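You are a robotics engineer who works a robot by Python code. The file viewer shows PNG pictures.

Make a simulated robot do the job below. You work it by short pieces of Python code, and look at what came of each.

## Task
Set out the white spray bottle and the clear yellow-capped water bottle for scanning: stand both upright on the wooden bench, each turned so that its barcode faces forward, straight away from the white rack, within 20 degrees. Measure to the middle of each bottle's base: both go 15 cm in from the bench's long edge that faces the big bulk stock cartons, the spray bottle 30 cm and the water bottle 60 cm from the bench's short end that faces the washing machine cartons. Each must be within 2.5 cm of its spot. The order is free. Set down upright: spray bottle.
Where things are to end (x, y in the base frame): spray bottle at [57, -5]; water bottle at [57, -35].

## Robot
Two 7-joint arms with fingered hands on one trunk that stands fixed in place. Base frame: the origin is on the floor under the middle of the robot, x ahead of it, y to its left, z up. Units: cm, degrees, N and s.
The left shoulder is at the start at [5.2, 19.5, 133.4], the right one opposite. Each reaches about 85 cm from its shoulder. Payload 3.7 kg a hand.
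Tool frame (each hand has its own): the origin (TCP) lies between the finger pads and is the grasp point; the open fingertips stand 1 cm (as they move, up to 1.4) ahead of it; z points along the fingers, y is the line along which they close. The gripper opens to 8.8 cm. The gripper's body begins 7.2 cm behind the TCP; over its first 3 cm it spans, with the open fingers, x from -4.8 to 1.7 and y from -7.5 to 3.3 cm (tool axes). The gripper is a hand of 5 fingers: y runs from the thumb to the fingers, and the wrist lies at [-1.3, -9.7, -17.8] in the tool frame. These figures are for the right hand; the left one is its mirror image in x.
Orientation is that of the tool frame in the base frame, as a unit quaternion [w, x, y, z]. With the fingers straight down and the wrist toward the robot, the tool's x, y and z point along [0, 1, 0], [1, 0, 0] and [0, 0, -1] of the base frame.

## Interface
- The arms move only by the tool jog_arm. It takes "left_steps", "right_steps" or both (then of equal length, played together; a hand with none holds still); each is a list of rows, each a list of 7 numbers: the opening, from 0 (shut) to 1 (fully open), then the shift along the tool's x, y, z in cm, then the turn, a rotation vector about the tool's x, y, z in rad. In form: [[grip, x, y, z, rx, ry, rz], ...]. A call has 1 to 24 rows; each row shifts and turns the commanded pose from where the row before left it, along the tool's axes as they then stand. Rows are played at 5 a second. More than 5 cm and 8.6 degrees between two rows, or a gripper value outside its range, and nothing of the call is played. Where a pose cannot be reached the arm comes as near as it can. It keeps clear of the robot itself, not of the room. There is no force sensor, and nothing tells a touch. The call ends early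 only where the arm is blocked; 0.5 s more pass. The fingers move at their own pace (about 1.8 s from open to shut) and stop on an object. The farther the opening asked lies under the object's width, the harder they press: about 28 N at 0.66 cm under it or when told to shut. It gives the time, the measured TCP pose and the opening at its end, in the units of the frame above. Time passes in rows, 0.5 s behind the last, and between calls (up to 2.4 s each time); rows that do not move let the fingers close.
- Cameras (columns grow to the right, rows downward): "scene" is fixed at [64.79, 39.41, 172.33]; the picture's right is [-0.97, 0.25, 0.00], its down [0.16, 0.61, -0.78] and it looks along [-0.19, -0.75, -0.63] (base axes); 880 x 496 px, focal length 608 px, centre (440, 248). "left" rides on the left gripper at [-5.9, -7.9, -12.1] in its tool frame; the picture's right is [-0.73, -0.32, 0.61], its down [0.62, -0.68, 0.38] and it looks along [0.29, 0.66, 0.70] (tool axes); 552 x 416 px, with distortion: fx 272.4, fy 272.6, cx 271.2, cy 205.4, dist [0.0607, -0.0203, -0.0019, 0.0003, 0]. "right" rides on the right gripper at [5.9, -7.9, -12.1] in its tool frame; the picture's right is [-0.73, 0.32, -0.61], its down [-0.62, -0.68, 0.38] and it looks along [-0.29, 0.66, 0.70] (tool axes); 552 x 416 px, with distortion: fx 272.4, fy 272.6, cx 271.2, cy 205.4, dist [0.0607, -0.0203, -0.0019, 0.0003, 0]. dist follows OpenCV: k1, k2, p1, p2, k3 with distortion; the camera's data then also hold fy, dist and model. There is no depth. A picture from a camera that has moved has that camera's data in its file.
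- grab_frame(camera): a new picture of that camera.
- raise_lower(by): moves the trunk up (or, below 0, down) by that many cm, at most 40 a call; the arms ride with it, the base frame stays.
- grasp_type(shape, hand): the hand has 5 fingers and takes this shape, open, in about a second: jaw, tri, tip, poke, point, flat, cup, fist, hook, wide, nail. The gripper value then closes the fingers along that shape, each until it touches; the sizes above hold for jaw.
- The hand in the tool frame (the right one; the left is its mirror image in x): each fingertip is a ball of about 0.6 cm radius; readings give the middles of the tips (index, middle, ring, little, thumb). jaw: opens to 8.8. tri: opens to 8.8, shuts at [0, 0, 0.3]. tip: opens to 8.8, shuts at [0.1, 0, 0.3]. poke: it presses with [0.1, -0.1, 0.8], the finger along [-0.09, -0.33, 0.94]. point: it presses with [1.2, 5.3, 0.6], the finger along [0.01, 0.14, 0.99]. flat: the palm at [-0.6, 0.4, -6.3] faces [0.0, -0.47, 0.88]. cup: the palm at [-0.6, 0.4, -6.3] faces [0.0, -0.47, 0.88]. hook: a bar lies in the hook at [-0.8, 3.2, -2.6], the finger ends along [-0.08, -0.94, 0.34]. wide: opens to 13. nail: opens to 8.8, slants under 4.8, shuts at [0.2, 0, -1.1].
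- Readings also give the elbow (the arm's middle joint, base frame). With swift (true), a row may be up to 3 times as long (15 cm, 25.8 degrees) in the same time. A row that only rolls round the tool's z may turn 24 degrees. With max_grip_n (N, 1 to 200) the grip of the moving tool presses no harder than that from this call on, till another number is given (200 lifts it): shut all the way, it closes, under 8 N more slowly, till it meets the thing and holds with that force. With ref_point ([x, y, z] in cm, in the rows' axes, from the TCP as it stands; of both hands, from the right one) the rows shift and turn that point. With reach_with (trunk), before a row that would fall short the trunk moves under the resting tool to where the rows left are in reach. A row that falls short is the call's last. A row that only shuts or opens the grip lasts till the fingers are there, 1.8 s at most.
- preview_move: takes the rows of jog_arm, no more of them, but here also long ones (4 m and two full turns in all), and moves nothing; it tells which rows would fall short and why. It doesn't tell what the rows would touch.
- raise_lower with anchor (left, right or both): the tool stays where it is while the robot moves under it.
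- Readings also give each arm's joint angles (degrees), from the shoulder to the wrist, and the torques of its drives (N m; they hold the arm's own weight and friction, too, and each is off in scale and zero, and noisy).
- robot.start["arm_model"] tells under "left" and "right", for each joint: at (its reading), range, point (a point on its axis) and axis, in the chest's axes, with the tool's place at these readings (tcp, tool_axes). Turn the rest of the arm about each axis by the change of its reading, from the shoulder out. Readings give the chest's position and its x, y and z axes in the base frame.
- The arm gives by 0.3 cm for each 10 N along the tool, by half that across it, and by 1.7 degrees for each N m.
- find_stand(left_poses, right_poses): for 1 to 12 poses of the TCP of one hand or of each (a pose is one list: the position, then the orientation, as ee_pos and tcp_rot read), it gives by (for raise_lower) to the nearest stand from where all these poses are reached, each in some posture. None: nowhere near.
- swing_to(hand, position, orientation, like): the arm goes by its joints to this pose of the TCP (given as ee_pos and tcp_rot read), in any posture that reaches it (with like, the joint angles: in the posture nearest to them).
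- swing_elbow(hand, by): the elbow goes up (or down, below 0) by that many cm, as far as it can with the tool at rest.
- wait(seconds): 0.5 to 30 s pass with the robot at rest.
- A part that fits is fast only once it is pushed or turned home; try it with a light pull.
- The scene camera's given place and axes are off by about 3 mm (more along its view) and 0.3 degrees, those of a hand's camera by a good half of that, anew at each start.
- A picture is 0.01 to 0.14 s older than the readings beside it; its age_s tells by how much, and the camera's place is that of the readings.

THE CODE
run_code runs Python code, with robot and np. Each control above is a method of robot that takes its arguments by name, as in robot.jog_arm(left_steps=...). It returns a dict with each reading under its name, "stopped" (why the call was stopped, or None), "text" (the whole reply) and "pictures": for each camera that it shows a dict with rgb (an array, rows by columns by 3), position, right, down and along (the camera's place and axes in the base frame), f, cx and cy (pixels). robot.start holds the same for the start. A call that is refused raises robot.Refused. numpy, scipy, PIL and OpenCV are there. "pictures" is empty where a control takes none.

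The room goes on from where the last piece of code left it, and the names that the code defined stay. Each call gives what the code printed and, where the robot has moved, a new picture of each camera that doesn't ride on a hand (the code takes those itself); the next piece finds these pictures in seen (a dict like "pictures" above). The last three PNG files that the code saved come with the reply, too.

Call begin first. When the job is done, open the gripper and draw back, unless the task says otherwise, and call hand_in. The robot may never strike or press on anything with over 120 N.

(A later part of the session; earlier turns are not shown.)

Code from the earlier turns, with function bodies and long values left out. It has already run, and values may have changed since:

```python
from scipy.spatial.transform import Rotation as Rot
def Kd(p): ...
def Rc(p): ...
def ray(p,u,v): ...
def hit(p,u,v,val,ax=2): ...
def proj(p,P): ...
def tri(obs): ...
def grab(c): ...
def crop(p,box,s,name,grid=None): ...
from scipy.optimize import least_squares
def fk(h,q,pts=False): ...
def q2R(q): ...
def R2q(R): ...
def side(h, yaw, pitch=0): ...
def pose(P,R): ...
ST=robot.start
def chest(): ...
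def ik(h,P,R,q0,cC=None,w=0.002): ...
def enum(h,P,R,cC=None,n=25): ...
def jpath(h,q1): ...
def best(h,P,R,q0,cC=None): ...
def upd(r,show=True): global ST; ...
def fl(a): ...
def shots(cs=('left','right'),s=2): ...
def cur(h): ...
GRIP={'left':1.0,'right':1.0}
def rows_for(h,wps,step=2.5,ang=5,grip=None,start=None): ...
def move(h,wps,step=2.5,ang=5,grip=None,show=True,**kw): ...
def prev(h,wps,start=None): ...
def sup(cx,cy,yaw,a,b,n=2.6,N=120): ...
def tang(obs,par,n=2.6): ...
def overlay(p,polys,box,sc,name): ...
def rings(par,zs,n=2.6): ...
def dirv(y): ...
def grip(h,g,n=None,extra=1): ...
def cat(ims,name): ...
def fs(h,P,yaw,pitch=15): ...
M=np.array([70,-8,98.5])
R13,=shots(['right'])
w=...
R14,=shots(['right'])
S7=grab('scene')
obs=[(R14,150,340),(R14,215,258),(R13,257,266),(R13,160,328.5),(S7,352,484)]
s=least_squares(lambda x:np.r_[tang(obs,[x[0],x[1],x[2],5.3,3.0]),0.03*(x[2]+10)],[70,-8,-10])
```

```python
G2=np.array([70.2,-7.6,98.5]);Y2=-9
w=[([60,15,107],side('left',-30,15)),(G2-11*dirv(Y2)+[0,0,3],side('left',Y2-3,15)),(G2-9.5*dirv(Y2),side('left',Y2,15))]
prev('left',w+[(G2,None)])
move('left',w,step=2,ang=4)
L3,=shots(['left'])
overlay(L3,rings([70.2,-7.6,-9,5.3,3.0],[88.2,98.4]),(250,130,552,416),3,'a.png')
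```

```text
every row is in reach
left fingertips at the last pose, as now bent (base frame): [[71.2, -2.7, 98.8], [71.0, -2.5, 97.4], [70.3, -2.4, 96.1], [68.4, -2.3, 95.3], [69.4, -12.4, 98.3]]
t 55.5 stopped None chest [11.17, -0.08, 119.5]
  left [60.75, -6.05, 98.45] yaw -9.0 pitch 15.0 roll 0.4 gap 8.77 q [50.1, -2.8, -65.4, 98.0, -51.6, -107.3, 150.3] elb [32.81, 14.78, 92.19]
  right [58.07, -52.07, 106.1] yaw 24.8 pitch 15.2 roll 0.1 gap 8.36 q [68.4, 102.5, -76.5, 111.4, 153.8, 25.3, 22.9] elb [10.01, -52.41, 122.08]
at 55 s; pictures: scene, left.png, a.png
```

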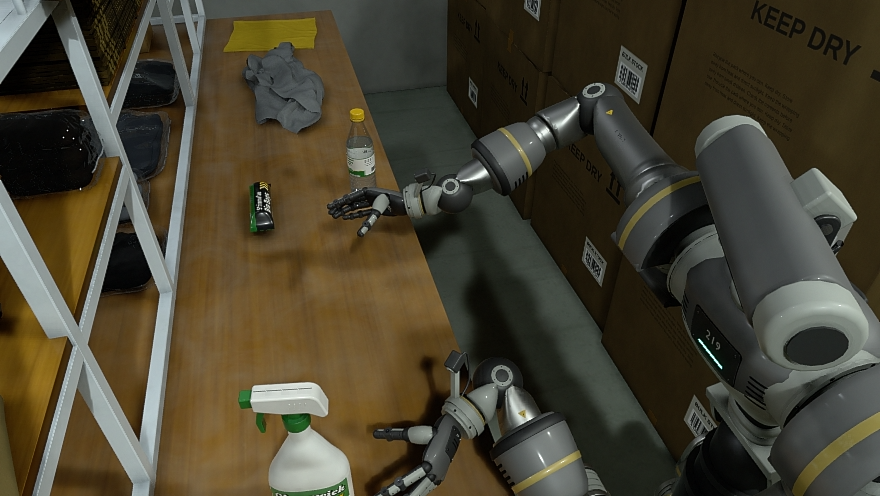

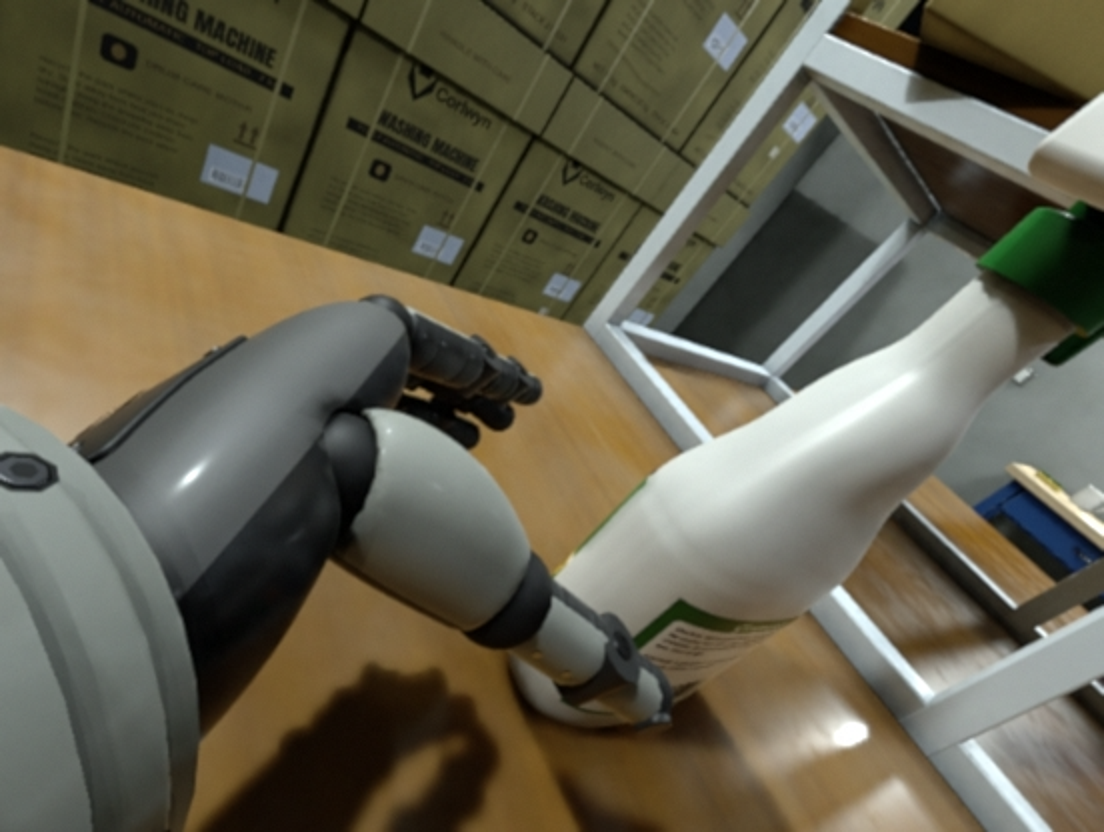

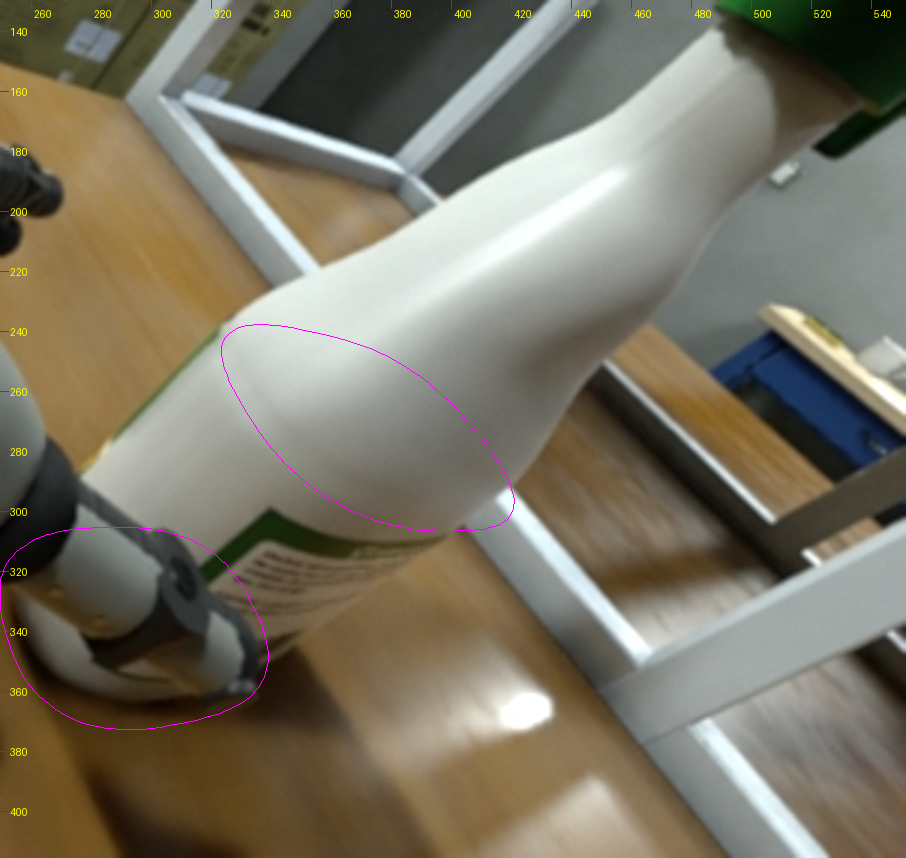

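```python
G2=np.array([70.25,-7.4,98.4])
move('left',[(G2-6*dirv(Y2),side('left',Y2,15)),(G2-0.2*dirv(Y2),None)],step=0.8)
L4,=shots(['left']);S8=grab('scene')
cat([crop(S7,(225,350,425,496),4,'b.png',20),crop(S8,(225,350,425,496),4,'b.png',20)],'b.png')
```

```text
t 58.6 stopped None chest [11.16, -0.08, 119.49]
  left [70.02, -7.24, 98.27] yaw -9.1 pitch 15.1 roll -0.3 gap 8.77 q [71.0, -3.0, -76.4, 77.5, -26.2, -104.1, 168.4] elb [40.3, 15.04, 100.49]
  right [58.05, -52.08, 106.09] yaw 24.9 pitch 15.1 roll 0.2 gap 8.36 q [68.4, 102.5, -76.4, 111.5, 153.8, 25.3, 23.0] elb [10.01, -52.41, 122.08]
at 59 s; pictures: scene, left.png, b.png
```

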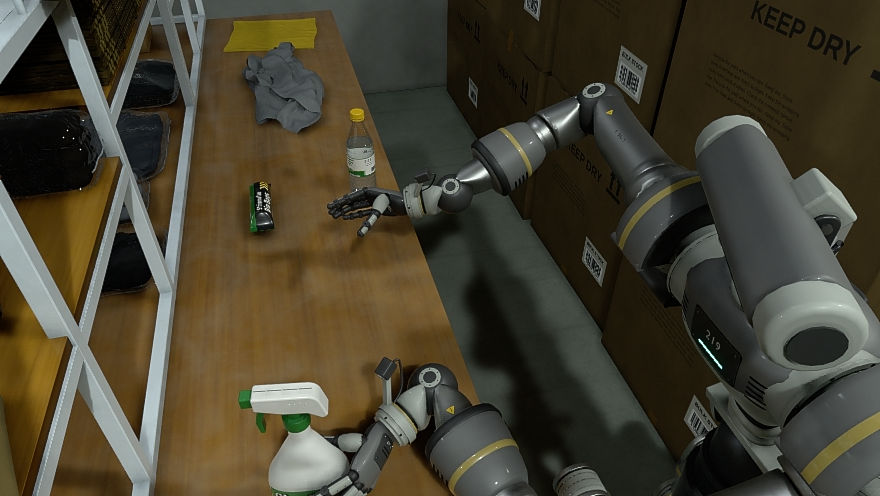

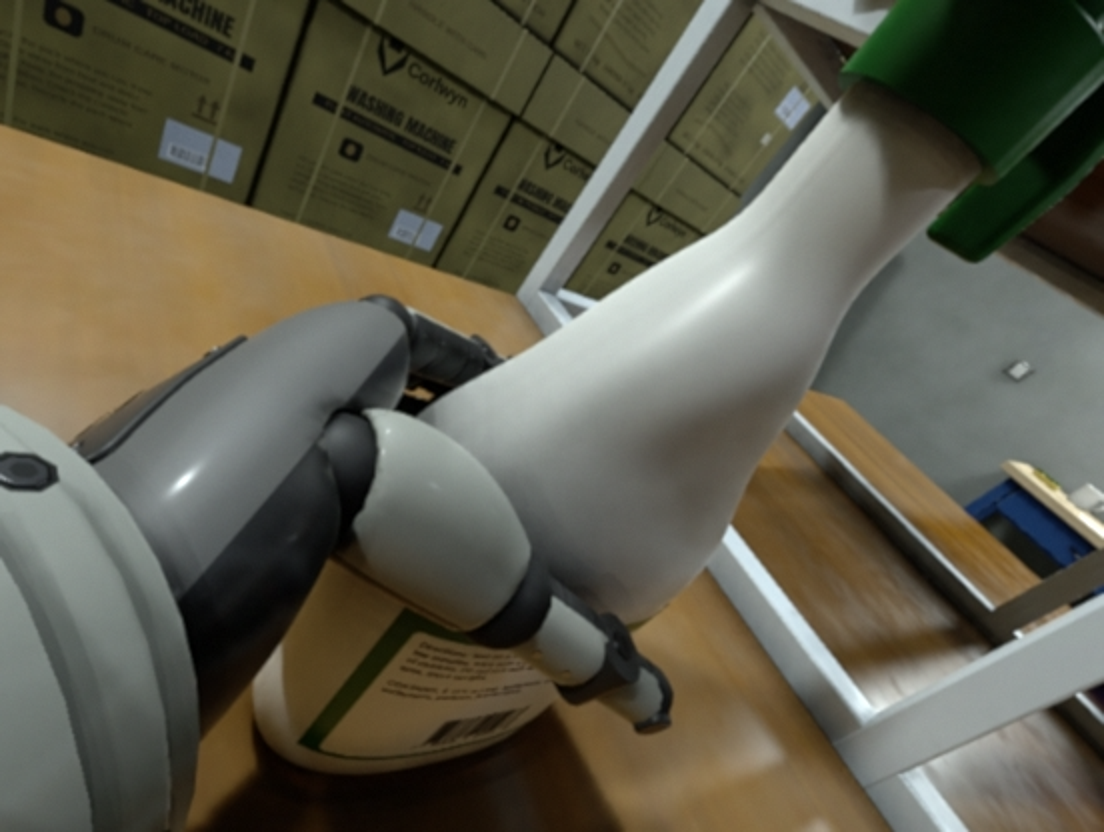

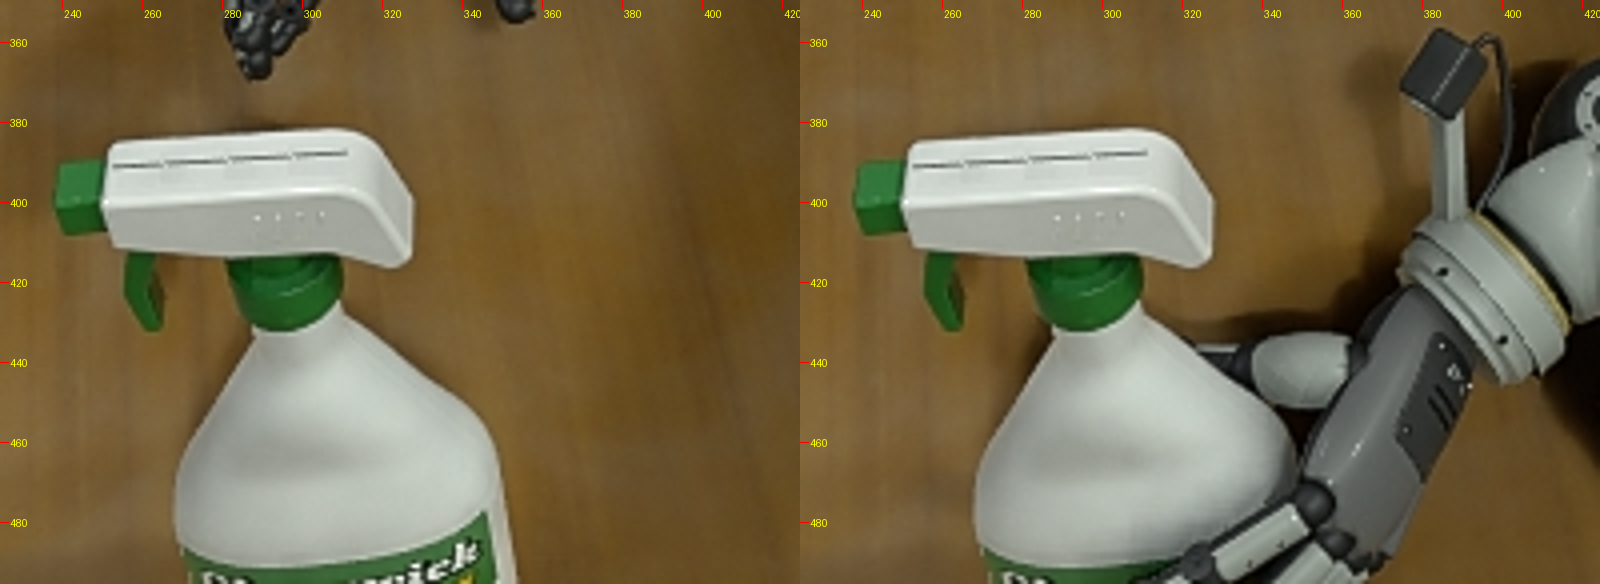

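```python
grip('left',0.0,6,4)
grip('left',0.0,28,3)
P,R=cur('left');PgL,RgL=P.copy(),R.copy()
L5=grab('left');S9=grab('scene')
r=move('left',[(P+[0,0,2.5],None)],step=0.6);print(r['left_fingertips'],r['left_joint torques'])
L6,=shots(['left']);S10=grab('scene')
cat([crop(S9,(225,350,425,496),4,'b.png',20),crop(S10,(225,350,425,496),4,'b.png',20)],'b.png')
```

```text
t 60.9 stopped None chest [11.18, -0.09, 119.49]
  left [70.02, -7.24, 98.28] yaw -9.1 pitch 15.1 roll -0.1 gap 5.06 q [71.0, -3.0, -76.4, 77.5, -26.3, -104.1, 168.3] elb [40.3, 15.04, 100.49]
  right [58.07, -52.08, 106.09] yaw 24.9 pitch 15.1 roll 0.2 gap 8.36 q [68.4, 102.5, -76.5, 111.5, 153.8, 25.3, 23.0] elb [10.01, -52.41, 122.08]
[[-0.48, 2.85, 0.39], [0.88, 3.0, 0.22], [2.28, 3.01, 0.06], [3.55, 3.57, -0.97], [0.04, -3.53, 0.24]] [16.0, -4.49, 5.76, 4.6, -0.74, 0.06, 0.04]
t 61.9 stopped None chest [11.18, -0.11, 119.49]
  left [70.03, -7.29, 98.27] yaw -9.2 pitch 15.1 roll -0.1 gap 4.19 q [71.0, -3.0, -76.5, 77.5, -26.3, -104.1, 168.3] elb [40.39, 14.83, 100.49]
  right [58.07, -52.1, 106.07] yaw 24.9 pitch 15.1 roll 0.2 gap 8.36 q [68.4, 102.5, -76.5, 111.5, 153.8, 25.3, 23.0] elb [9.93, -52.77, 122.24]
[[-0.4, 2.89, 0.26], [0.86, 2.9, 0.3], [2.28, 3.01, 0.06], [3.42, 3.24, -0.98], [0.02, -3.27, 0.29]] [15.64, -3.98, 6.58, 4.05, -0.82, -0.29, 0.08]
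t 63.2 stopped None chest [11.07, -0.07, 119.56]
  left [70.13, -7.52, 100.72] yaw -9.1 pitch 15.1 roll -0.3 gap 4.2 q [74.7, -2.6, -77.7, 79.5, -22.3, -106.6, 168.0] elb [41.86, 15.0, 102.57]
  right [58.12, -52.09, 106.1] yaw 24.9 pitch 15.1 roll 0.2 gap 8.36 q [68.4, 102.5, -76.5, 111.4, 153.7, 25.3, 23.0] elb [9.94, -52.64, 122.21]
[[-0.42, 2.94, 0.35], [1.0, 2.96, 0.25], [2.42, 2.95, 0.07], [3.42, 3.24, -0.98], [0.02, -3.25, 0.21]] [20.49, -4.96, 7.88, 4.88, -2.21, 0.19, 0.26]
at 63 s; pictures: scene, left.png, b.png
```

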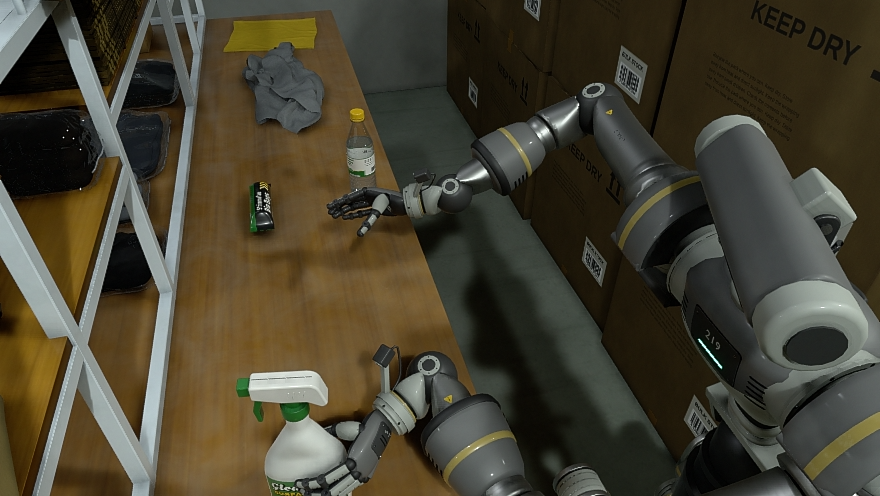

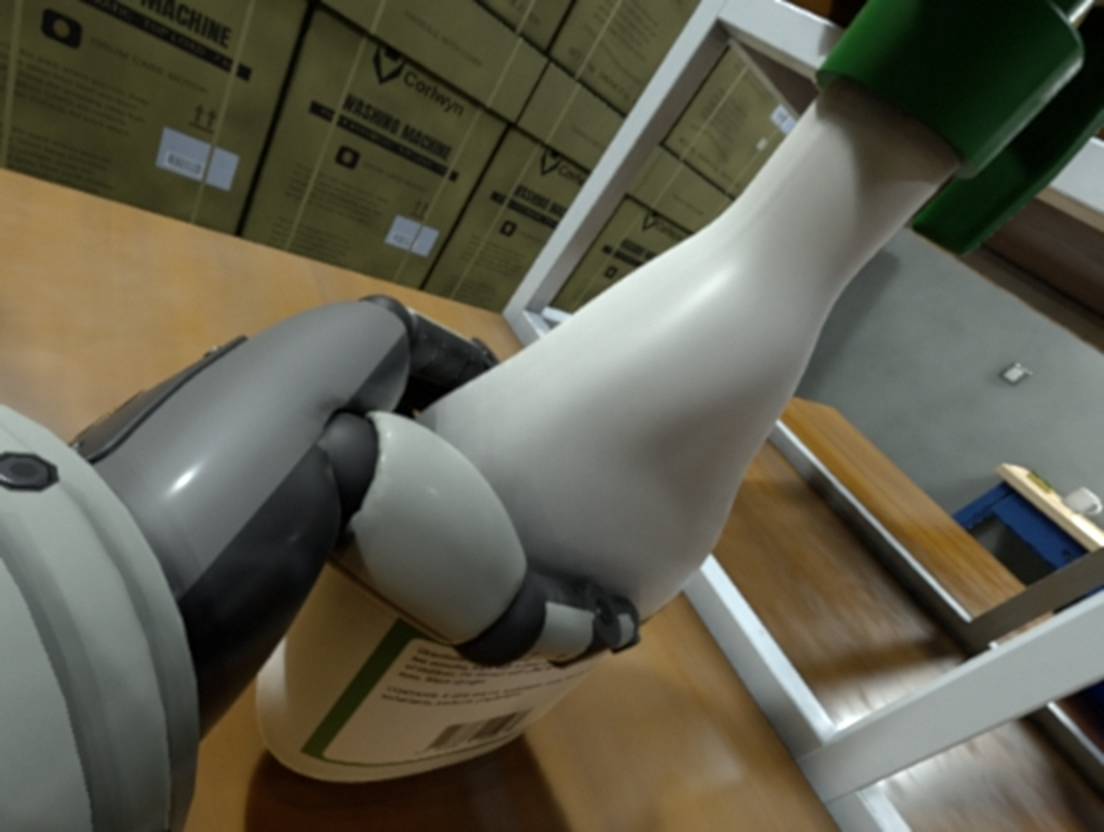

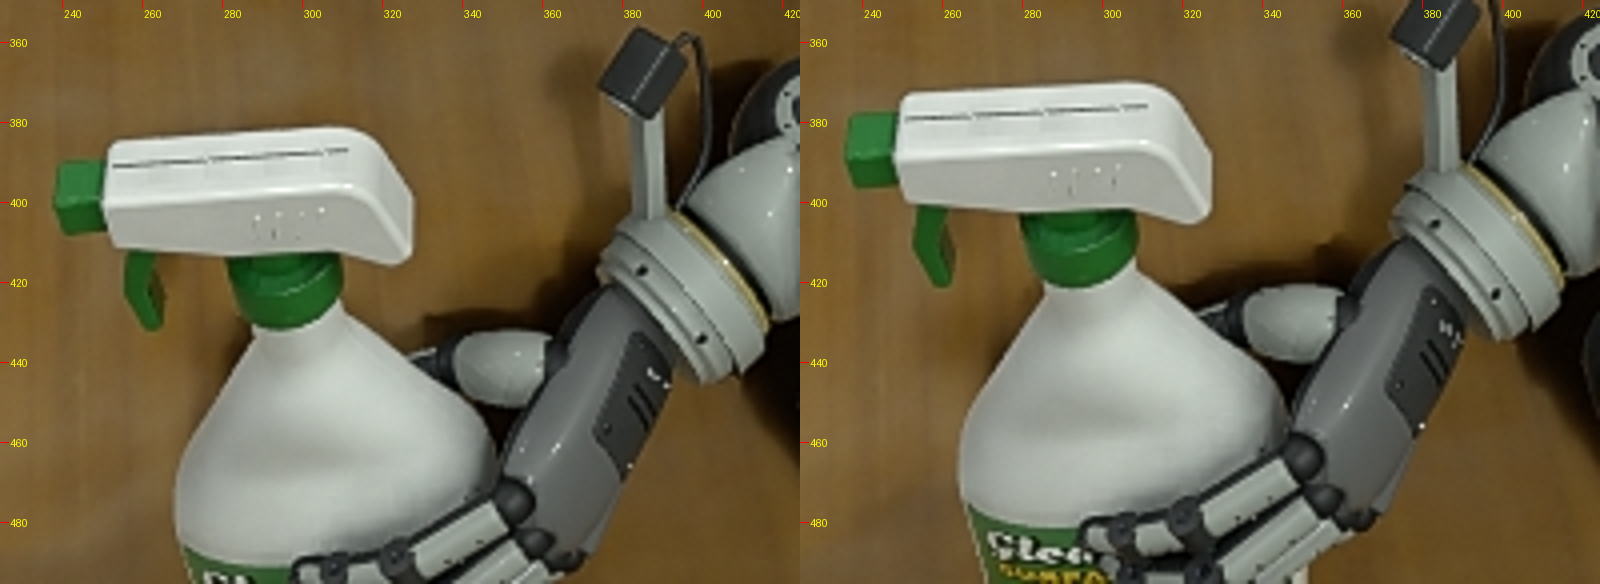

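```python
w=[([68,-6,101.5],side('left',-35,15)),([62,-5,101.5],side('left',-65,15)),([57.15,-4.8,101.5],side('left',-90,15))]
prev('left',w+[([57.15,-4.8,98.2],None),([57.15,6,98.4],None)])
move('left',w,step=1.2,ang=3.5)
print(ST['left_fingertips'],ST['left_joint torques'])
L7,=shots(['left'])
```

```text
every row is in reach
left fingertips at the last pose, as now bent (base frame): [[60.0, 5.8, 98.8], [60.1, 6.2, 97.4], [60.1, 6.8, 96.2], [60.4, 8.1, 95.4], [53.8, 6.0, 98.4]]
t 69.9 stopped None chest [11.09, -0.06, 119.53]
  left [56.99, -4.72, 101.51] yaw -89.8 pitch 15.1 roll -0.1 gap 4.1 q [72.4, 45.3, -76.9, 119.5, 9.8, -23.5, 137.3] elb [34.66, 41.23, 105.66]
  right [58.11, -52.09, 106.05] yaw 24.9 pitch 15.3 roll 0.1 gap 8.36 q [68.4, 102.5, -76.4, 111.4, 153.8, 25.3, 23.0] elb [9.94, -52.64, 122.21]
[[-0.42, 2.94, 0.35], [1.0, 2.96, 0.25], [2.28, 3.01, -0.02], [3.42, 3.24, -0.98], [0.02, -3.25, 0.21]] [16.58, 0.69, 11.78, 5.38, -0.67, 1.27, 0.28]
at 70 s; pictures: scene, left.png
```

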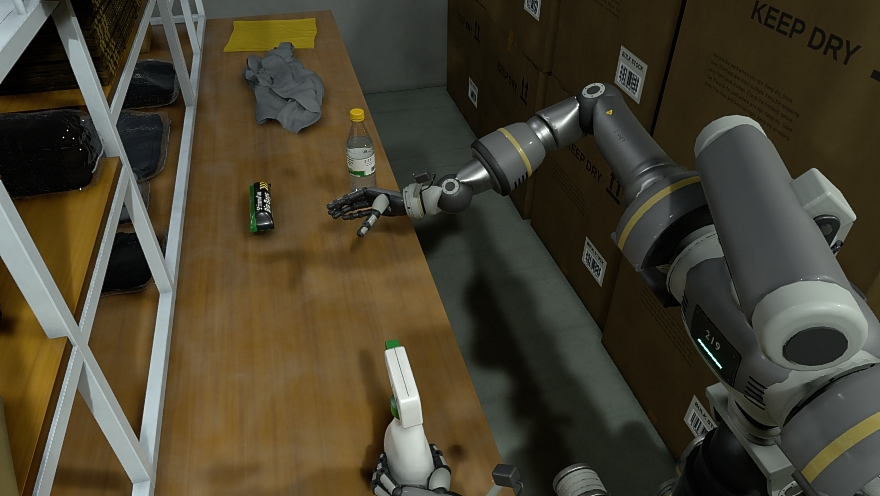

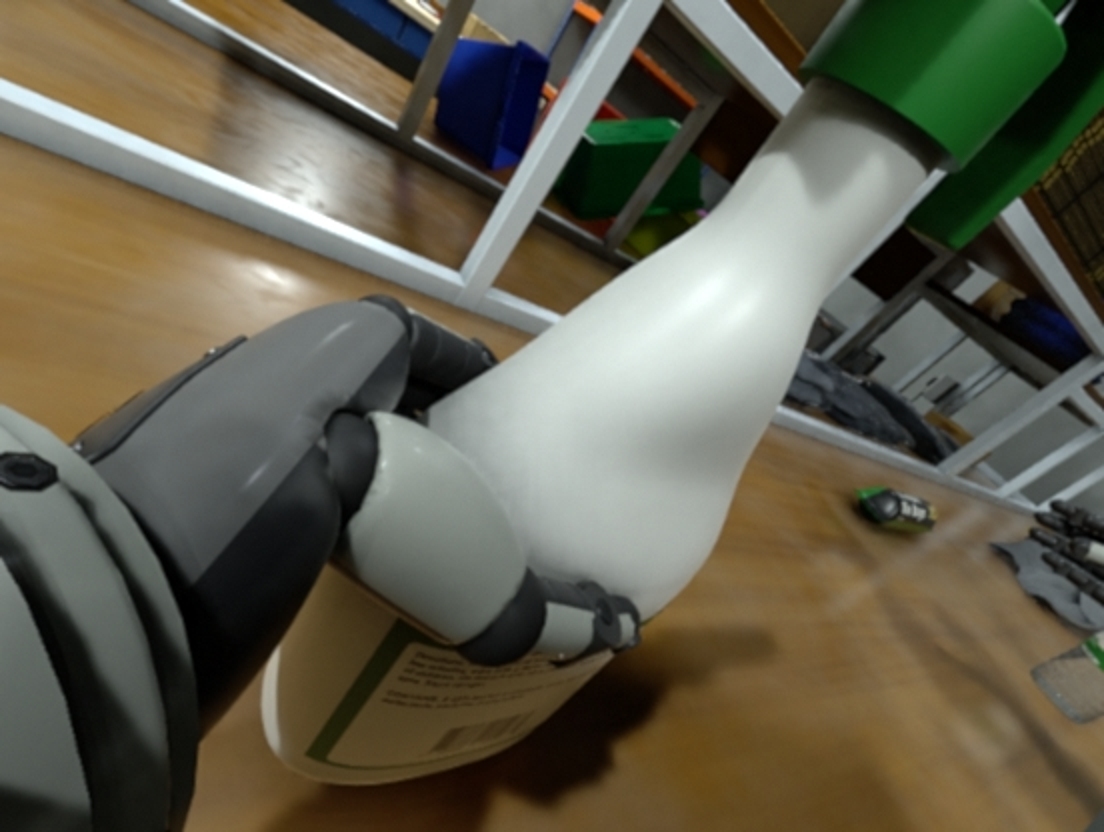

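```python
for z in (99.3,98.7,98.4,98.15):
    r=move('left',[([57.1,-4.8,z],side('left',-90,15))],step=0.5,show=False);print(r['left_ee_pos'],r['left_joint torques'],r['left_elbow'])
L8,=shots(['left'])
```

```text
[57.27, -4.91, 99.39] [16.27, 0.73, 11.4, 5.53, -0.61, 1.34, 0.29] [34.55, 40.72, 103.86]
[56.95, -4.48, 98.63] [16.34, 1.87, 11.47, 6.1, -0.53, 1.32, 0.28] [33.91, 40.44, 103.54]
[57.11, -4.84, 98.51] [15.37, 1.44, 10.09, 5.38, -0.44, 0.97, 0.21] [34.22, 40.59, 103.41]
[57.18, -4.91, 98.48] [11.92, 2.9, 6.7, 2.84, -0.2, -0.14, 0.05] [34.24, 40.19, 103.41]
at 73 s; pictures: scene, left.png
```

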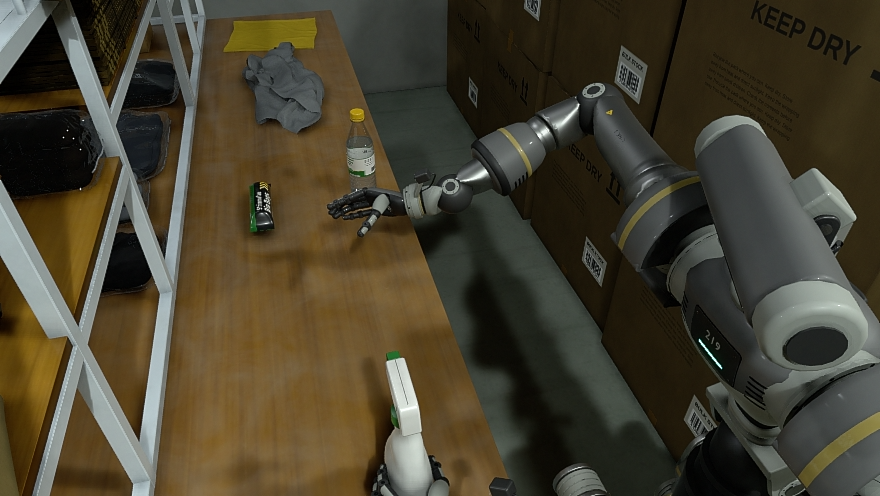

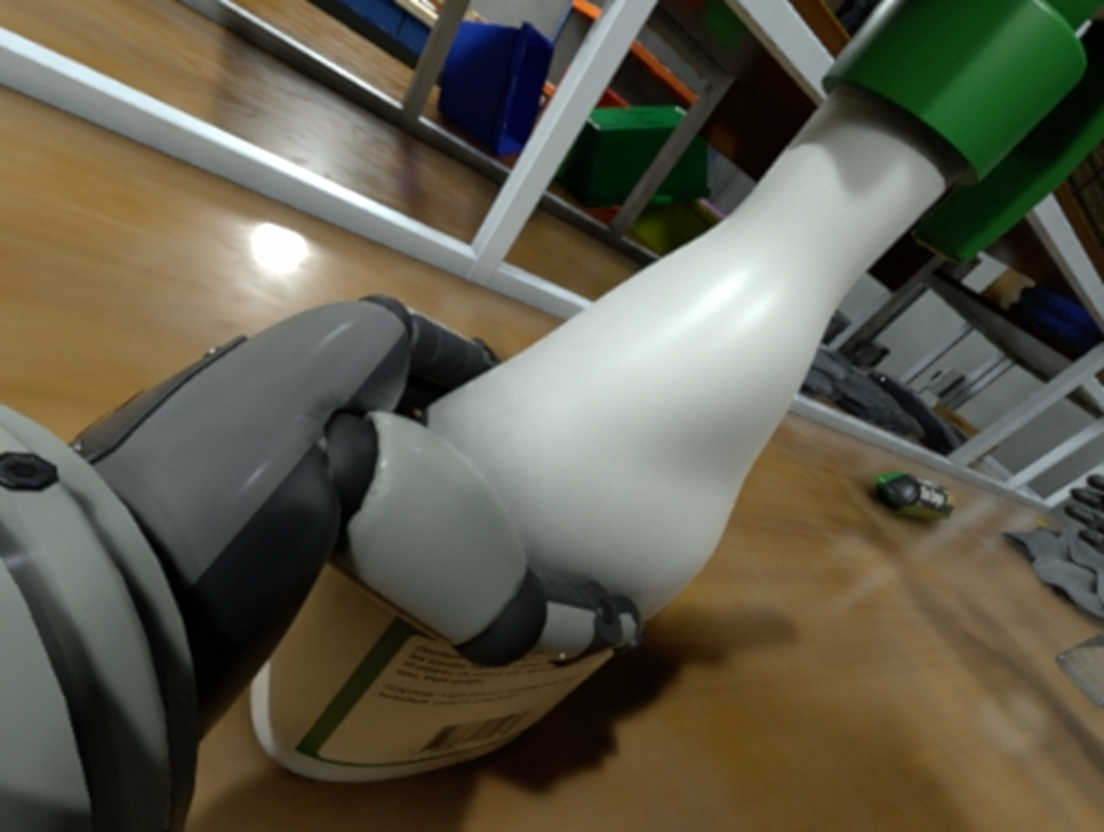

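```python
grip('left',0.75,6,2)
grip('left',1.0,28,2)
L9=grab('left')
move('left',[([57.1,5,98.6],side('left',-90,15))],step=1.0)
L10=grab('left')
move('left',[([55,16,104],side('left',-100,15))],step=1.5)
L11,=shots(['left']);S11=grab('scene')
overlay(L11,rings([57,-5,-90,5.3,3.0],[88.5,98.4]),(250,130,552,416),3,'a.png')
overlay(S11,rings([57,-5,-90,5.3,3.0],[88.5,98.4]),(340,340,480,496),6,'b.png')
```

```text
t 75.1 stopped None chest [11.15, 0.01, 119.37]
  left [57.1, -4.83, 98.2] yaw -89.8 pitch 15.1 roll 0.0 gap 6.93 q [67.4, 43.7, -76.1, 116.2, 4.5, -20.8, 137.9] elb [34.02, 40.53, 103.1]
  right [58.07, -52.09, 106.08] yaw 24.9 pitch 15.3 roll 0.1 gap 8.36 q [68.4, 102.6, -76.4, 111.5, 153.8, 25.2, 23.0] elb [9.93, -52.55, 122.48]
[[-0.46, 3.94, 0.38], [0.88, 3.97, 0.39], [2.26, 4.02, -0.11], [3.55, 4.01, -1.21], [0.04, -3.97, 0.32]] [13.08, 2.39, 7.64, 4.03, -0.25, 0.42, 0.04]
t 77.5 stopped None chest [11.15, 0.01, 119.37]
  left [57.12, -4.9, 97.97] yaw -89.8 pitch 15.1 roll 0.0 gap 8.56 q [67.4, 43.6, -76.0, 116.0, 4.5, -20.7, 137.9] elb [34.08, 40.39, 103.19]
  right [58.06, -52.08, 106.09] yaw 25.0 pitch 15.0 roll 0.1 gap 8.36 q [68.4, 102.6, -76.4, 111.5, 153.8, 25.2, 23.0] elb [9.93, -52.55, 122.48]
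[[-0.48, 4.76, 0.36], [0.88, 5.04, 0.44], [2.26, 5.14, -0.04], [3.76, 4.72, -1.57], [0.08, -5.02, 0.08]] [13.67, 2.85, 7.6, 4.08, -0.2, 0.29, 0.02]
t 80.0 stopped None chest [11.15, 0.01, 119.37]
  left [57.26, 5.04, 98.78] yaw -90.2 pitch 14.7 roll -0.0 gap 8.56 q [68.4, 59.4, -76.2, 117.3, 10.6, -6.2, 136.2] elb [28.65, 46.73, 107.71]
  right [58.07, -52.08, 106.09] yaw 25.0 pitch 15.0 roll 0.1 gap 8.36 q [68.4, 102.6, -76.4, 111.5, 153.8, 25.2, 23.0] elb [9.93, -52.55, 122.48]
t 82.3 stopped None chest [11.16, -0.0, 119.37]
  left [55.02, 15.8, 103.69] yaw -99.8 pitch 15.0 roll -0.0 gap 8.56 q [102.6, 75.4, -107.4, 113.5, 4.5, 22.3, 151.1] elb [24.31, 50.99, 117.41]
  right [58.08, -52.09, 106.08] yaw 25.0 pitch 15.0 roll 0.1 gap 8.36 q [68.4, 102.6, -76.4, 111.5, 153.8, 25.2, 23.0] elb [9.93, -52.55, 122.48]
at 82 s; pictures: scene, left.png, a.png, b.png
```

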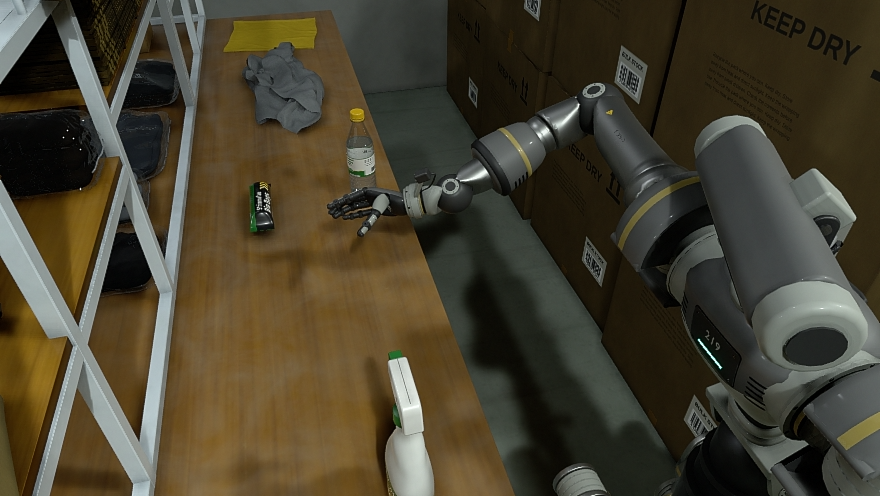

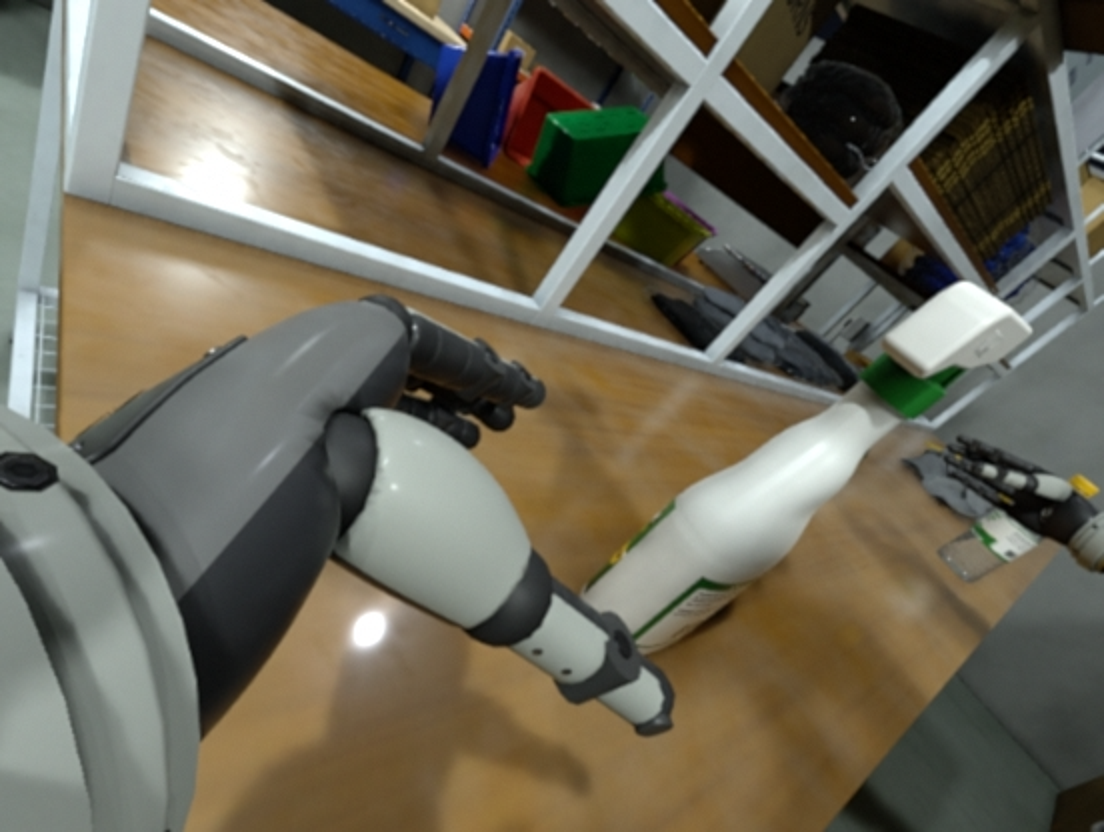

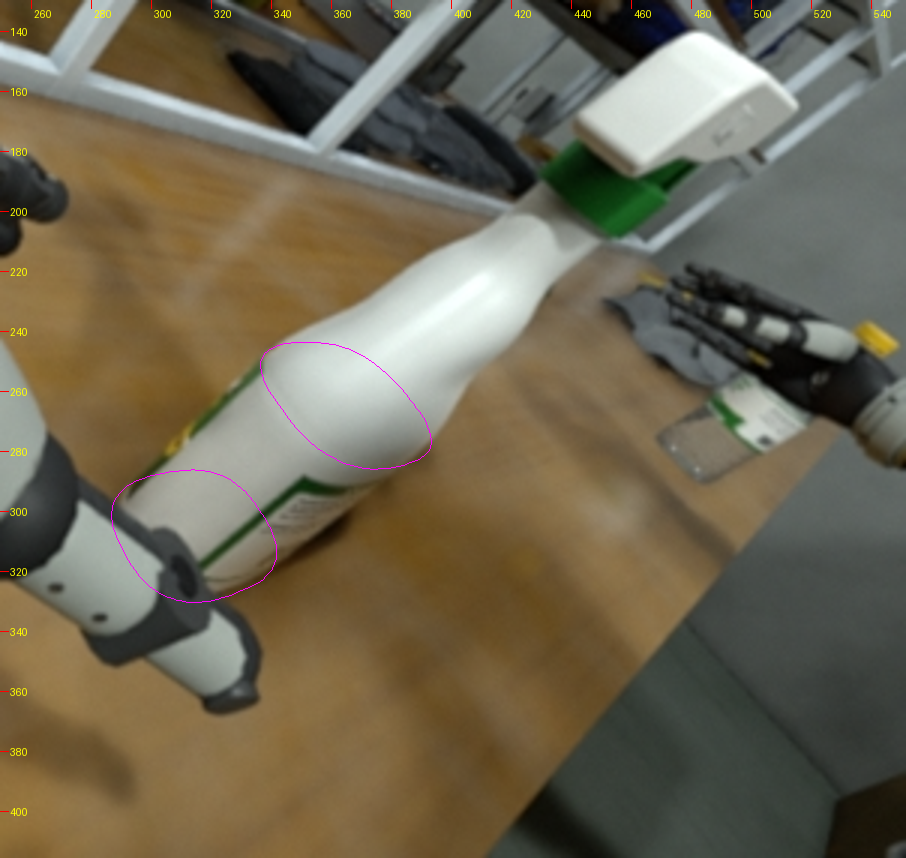

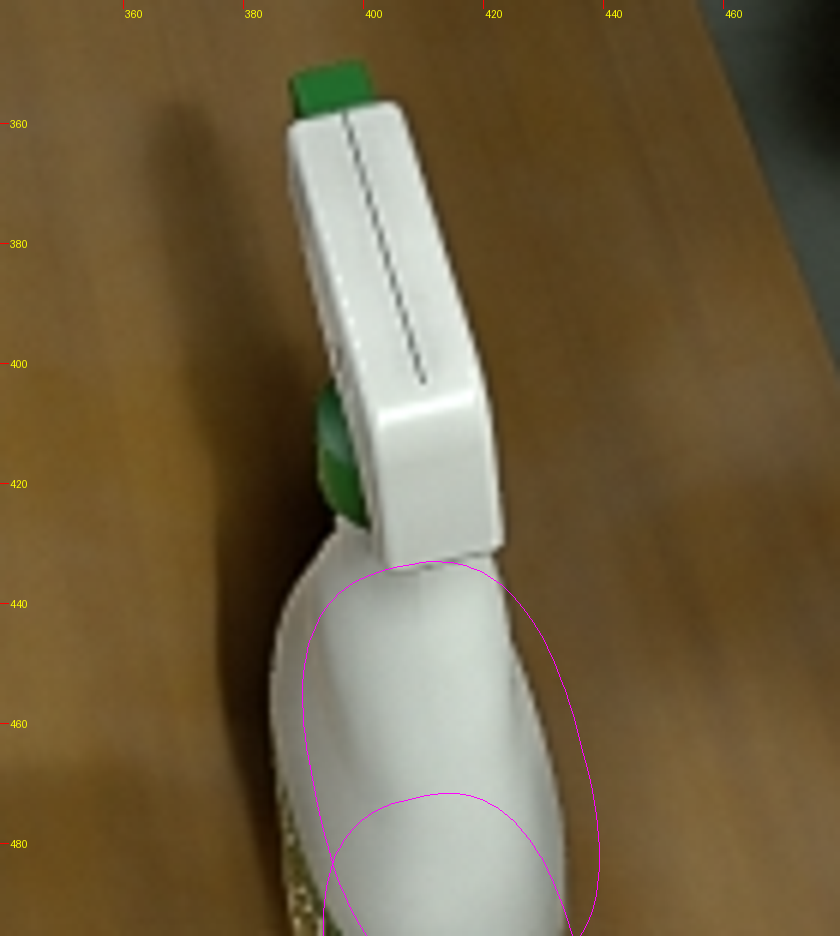

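```python
a=hit(S11,396.7,358.5,115.7);b=hit(S11,410,403,115.5);print(a,b,np.degrees(np.arctan2(*(a-b)[1::-1])))
move('left',[([58,34,114],side('left',-60,15))],step=2.5,ang=6)
W=np.array([51.5,-88.4,99]);YW=-25
w=[([48,-62,106],side('right',5,15)),(W-13*dirv(YW)+[0,0,2],side('right',YW,15))]
prev('right',w+[(W+0.5*dirv(YW),None),(W+[0,0,3],None),([57,-60,102],side('right',-10,15)),([57,-35,102],side('right',5,15)),([57,-35,99],None),([47,-36,99],None)])
for P,y in [(W,YW),([57,-35,99],5),([48,-36,99],5)]:
    print(P,y);enum('right',P,side('right',y,15),None,10)
```

```text
[ 57.76  -9.28 115.7 ] [ 57.54  -2.65 115.5 ] -88.15494430744577
t 83.7 stopped None chest [11.17, -0.0, 119.37]
  left [56.25, 24.41, 108.73] yaw -81.4 pitch 15.3 roll -0.1 gap 8.56 q [113.2, 89.1, -109.9, 118.5, -11.6, 13.3, 173.6] elb [16.67, 52.85, 118.29]
  right [58.09, -52.08, 106.07] yaw 24.8 pitch 15.2 roll 0.2 gap 8.36 q [68.4, 102.6, -76.4, 111.5, 153.8, 25.2, 23.0] elb [10.19, -52.69, 122.19]
right hand would fall short: row 3, 4, 5, 6, 7, 8 (row 3: joint 5 at its end (1 is at the shoulder); short by 12.4 cm and 1.0 degrees; the last pose is in reach with the trunk moved by 5.0 cm; with reach_with the robot looks for a place from which the rows are in reach)
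right fingertips at the last pose, as now bent (base frame): [[47.8, -40.7, 99.4], [47.6, -40.8, 97.9], [46.9, -40.9, 96.8], [45.0, -40.5, 95.9], [46.7, -30.9, 99.0]]
[ 51.5 -88.4  99. ] -25
  q [ 45.  46.  49.  46.   0. -20.  83.] elbow [ 25. -45. 101.] wrist [ 40. -72. 102.] margin 44
  q [ 75.  37.  91.  46.   9. -23.   9.] elbow [ 34. -42. 106.] wrist [ 40. -72. 102.] margin 44
  q [ 29.  73. -13.  46.  -9. -23. 172.] elbow [ 18. -51. 109.] wrist [ 40. -72. 102.] margin 0
  q [ 91.  40. 113.  46.   9. -25. -25.] elbow [ 36. -43. 112.] wrist [ 40. -72. 102.] margin 34
  q [ -59.  110.    5.   46.   -3.  -27. -116.] elbow [ 25. -51. 119.] wrist [ 40. -72. 102.] margin 7
  q [ -59.  111.    2.   46.   -3.  -27. -113.] elbow [ 26. -50. 119.] wrist [ 40. -72. 102.] margin 7
[57, -35, 99] 5
  q [ 12.   1.  15. 133. -22. -54. 100.] elbow [ 14. -21.  85.] wrist [ 39. -27. 102.] margin 11
  q [ 22. -23.  31. 133.  -9. -47.  65.] elbow [19. -8. 88.] wrist [ 39. -27. 102.] margin 0
  q [ 22. -23.  31. 133.  -9. -47.  65.] elbow [19. -8. 88.] wrist [ 39. -27. 102.] margin 0
  q [ 26.  68. -36. 133. -21. -85. 172.] elbow [ 18. -50. 105.] wrist [ 39. -27. 102.] margin 0
  q [  71.   76.  -88.  133.  -16.  -90. -172.] elbow [ 22. -51. 113.] wrist [ 39. -27. 102.] margin 0
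  q [  71.   76.  -88.  133.  -16.  -90. -172.] elbow [ 22. -51. 113.] wrist [ 39. -27. 102.] margin 0
[48, -36, 99] 5
at 84 s; pictures: scene
```

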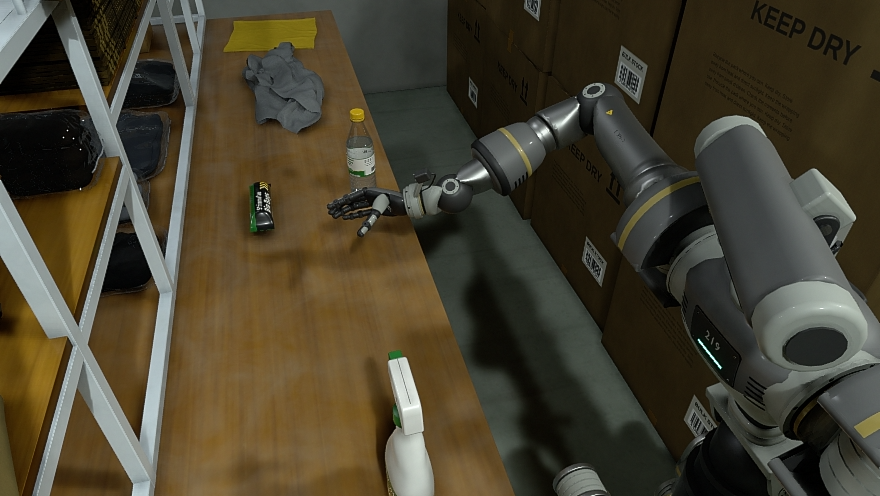

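```python
def move(h,wps,step=2.5,ang=5,grip=None,show=True,**kw):
    rows=rows_for(h,wps,step,ang,grip);P0,R0_=cur(h)
    if grip is not None: GRIP[h]=grip
    for i in range(0,len(rows),24):
        for rw in rows[i:i+24]:
            P0=P0+R0_@np.array(rw[1:4]);R0_=R0_@Rot.from_rotvec(rw[4:]).as_matrix()
        r=robot.jog_arm(**{h+'_steps':rows[i:i+24]},**kw);upd(r,False)
        e=np.linalg.norm(cur(h)[0]-P0)
        if r['stopped'] or e>1.0: print('SHORT by %.1f'%e,r['text'][:600]);break
    upd(r,show);return r
move('right',[([50,-52,116],side('right',20,15))],step=2.5)
for tgt,y in [([48,-58,116],5),([50,-52,116],20)]:
    q,e,pts=ik('right',tgt,side('right',y,15),np.array([10,55,25,120,30,-40,100]));print(q,e);jpath('right',q)
```

```text
t 85.3 stopped None chest [11.16, 0.01, 119.4]
  left [56.43, 24.36, 108.64] yaw -81.4 pitch 15.3 roll -0.1 gap 8.56 q [114.0, 88.9, -110.9, 118.3, -11.0, 13.4, 173.0] elb [16.65, 52.9, 118.43]
  right [49.93, -51.87, 115.84] yaw 20.2 pitch 14.9 roll -0.4 gap 8.36 q [53.4, 127.4, -62.0, 127.2, 156.8, 27.0, 37.1] elb [3.06, -47.53, 134.37]
[ -0.1   44.8   57.76 125.66  33.97 -64.45 100.01] 0.0005830023301925795
   tcp [ 50. -52. 116.] wrist [ 30. -49. 119.] elbow [  3. -48. 134.]
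   tcp [ 56. -35. 116.] wrist [ 38. -43. 120.] elbow [ 10. -51. 130.]
   tcp [ 56. -25. 118.] wrist [ 41. -38. 121.] elbow [ 14. -52. 124.]
   tcp [ 56. -22. 119.] wrist [ 42. -37. 122.] elbow [ 16. -53. 117.]
   tcp [ 58. -27. 121.] wrist [ 41. -39. 123.] elbow [ 16. -51. 110.]
   tcp [ 57. -40. 120.] wrist [ 37. -44. 122.] elbow [ 14. -49. 103.]
   tcp [ 48. -58. 116.] wrist [ 30. -50. 119.] elbow [  9. -45.  97.]
[ -2.69  46.48  56.75 126.95  48.12 -59.19  93.81] 0.0007950210642929913
   tcp [ 50. -52. 116.] wrist [ 30. -49. 119.] elbow [  3. -48. 134.]
   tcp [ 56. -36. 116.] wrist [ 37. -43. 119.] elbow [ 10. -51. 130.]
   tcp [ 56. -25. 117.] wrist [ 41. -38. 120.] elbow [ 14. -52. 124.]
   tcp [ 55. -21. 119.] wrist [ 42. -37. 121.] elbow [ 16. -53. 117.]
   tcp [ 56. -25. 120.] wrist [ 41. -38. 122.] elbow [ 16. -52. 110.]
   tcp [ 56. -36. 120.] wrist [ 37. -43. 122.] elbow [ 13. -49. 104.]
   tcp [ 50. -52. 116.] wrist [ 30. -49. 119.] elbow [  8. -45.  98.]
at 85 s; pictures: scene
```

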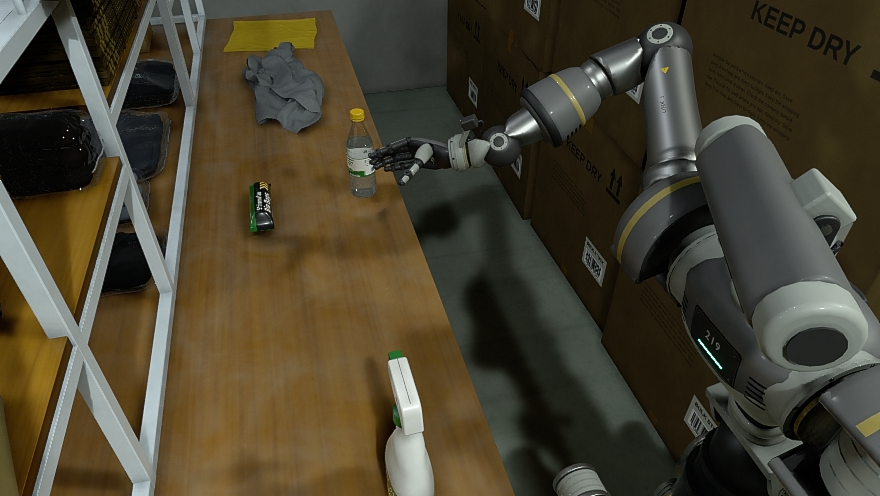

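```python
move('right',[([48,-64,126],side('right',15,15))],step=2.5)
for tgt,y in [([48,-64,126],10),([46,-68,124],0)]:
    q,e,pts=ik('right',tgt,side('right',y,15),np.array([0,65,45,115,30,-50,110]));print(q,e);jpath('right',q)
```

```text
t 87.2 stopped None chest [11.1, 0.04, 119.52]
  left [56.33, 24.45, 108.68] yaw -81.4 pitch 15.2 roll 0.0 gap 8.56 q [113.8, 88.8, -110.8, 118.1, -10.5, 13.4, 172.4] elb [16.52, 52.66, 118.27]
  right [47.96, -63.99, 126.13] yaw 15.2 pitch 15.1 roll 0.1 gap 8.36 q [55.0, 132.1, -56.1, 104.5, 145.3, 2.8, 54.8] elb [1.44, -45.92, 135.98]
[  0.57  61.63  67.34 107.89  53.09 -65.35  90.25] 0.0009217300732840367
   tcp [ 48. -64. 126.] wrist [ 28. -59. 130.] elbow [  1. -46. 136.]
   tcp [ 57. -51. 125.] wrist [ 38. -54. 130.] elbow [  7. -49. 133.]
   tcp [ 61. -41. 126.] wrist [ 43. -49. 131.] elbow [ 12. -51. 129.]
   tcp [ 62. -38. 127.] wrist [ 44. -46. 132.] elbow [ 15. -52. 124.]
   tcp [ 61. -41. 129.] wrist [ 42. -48. 133.] elbow [ 16. -53. 118.]
   tcp [ 57. -51. 129.] wrist [ 37. -52. 132.] elbow [ 14. -52. 111.]
   tcp [ 48. -64. 126.] wrist [ 29. -57. 129.] elbow [ 11. -50. 106.]
[ -2.07  59.1   68.49 107.71  43.1  -64.48  95.18] 0.0007089170413930851
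   tcp [ 48. -64. 126.] wrist [ 28. -59. 130.] elbow [  1. -46. 136.]
   tcp [ 57. -51. 125.] wrist [ 38. -54. 130.] elbow [  8. -49. 133.]
   tcp [ 61. -42. 125.] wrist [ 43. -49. 131.] elbow [ 12. -51. 129.]
   tcp [ 62. -39. 126.] wrist [ 44. -47. 131.] elbow [ 15. -53. 123.]
   tcp [ 62. -43. 127.] wrist [ 42. -48. 131.] elbow [ 16. -53. 117.]
   tcp [ 57. -54. 127.] wrist [ 37. -53. 130.] elbow [ 14. -52. 110.]
   tcp [ 46. -68. 124.] wrist [ 28. -58. 127.] elbow [ 10. -49. 105.]
at 87 s; pictures: scene
```

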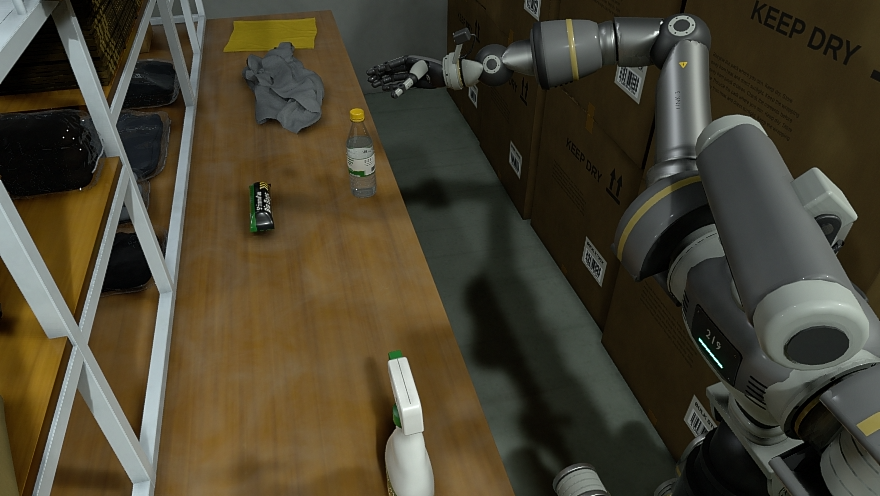

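```python
upd(robot.swing_to(hand='right',position=[46,-68,124],orientation=R2q(side('right',0,15)),like=fl(q)))
YW=-20
w=[([40,-72,114],side('right',-10,15)),(W-14*dirv(YW)+[0,0,2],side('right',YW,15))]
prev('right',w+[(W+0.5*dirv(YW),None),(W+[0,0,3],None),([57,-60,102],side('right',-10,15)),([57,-35,102],side('right',10,15)),([57,-35,99],None)])
```

```text
Traceback (most recent call last):
  File "code34", line 2, in <module>
    upd(robot.swing_to(hand='right',position=[46,-68,124],orientation=R2q(side('right',0,15)),like=fl(q)))
        ~~~~~~~~~~~~~~^^^^^^^^^^^^^^^^^^^^^^^^^^^^^^^^^^^^^^^^^^^^^^^^^^^^^^^^^^^^^^^^^^^^^^^^^^^^^^^^^^^
Refused: it found no way there; nothing moved
at 87 s; pictures: scene
```

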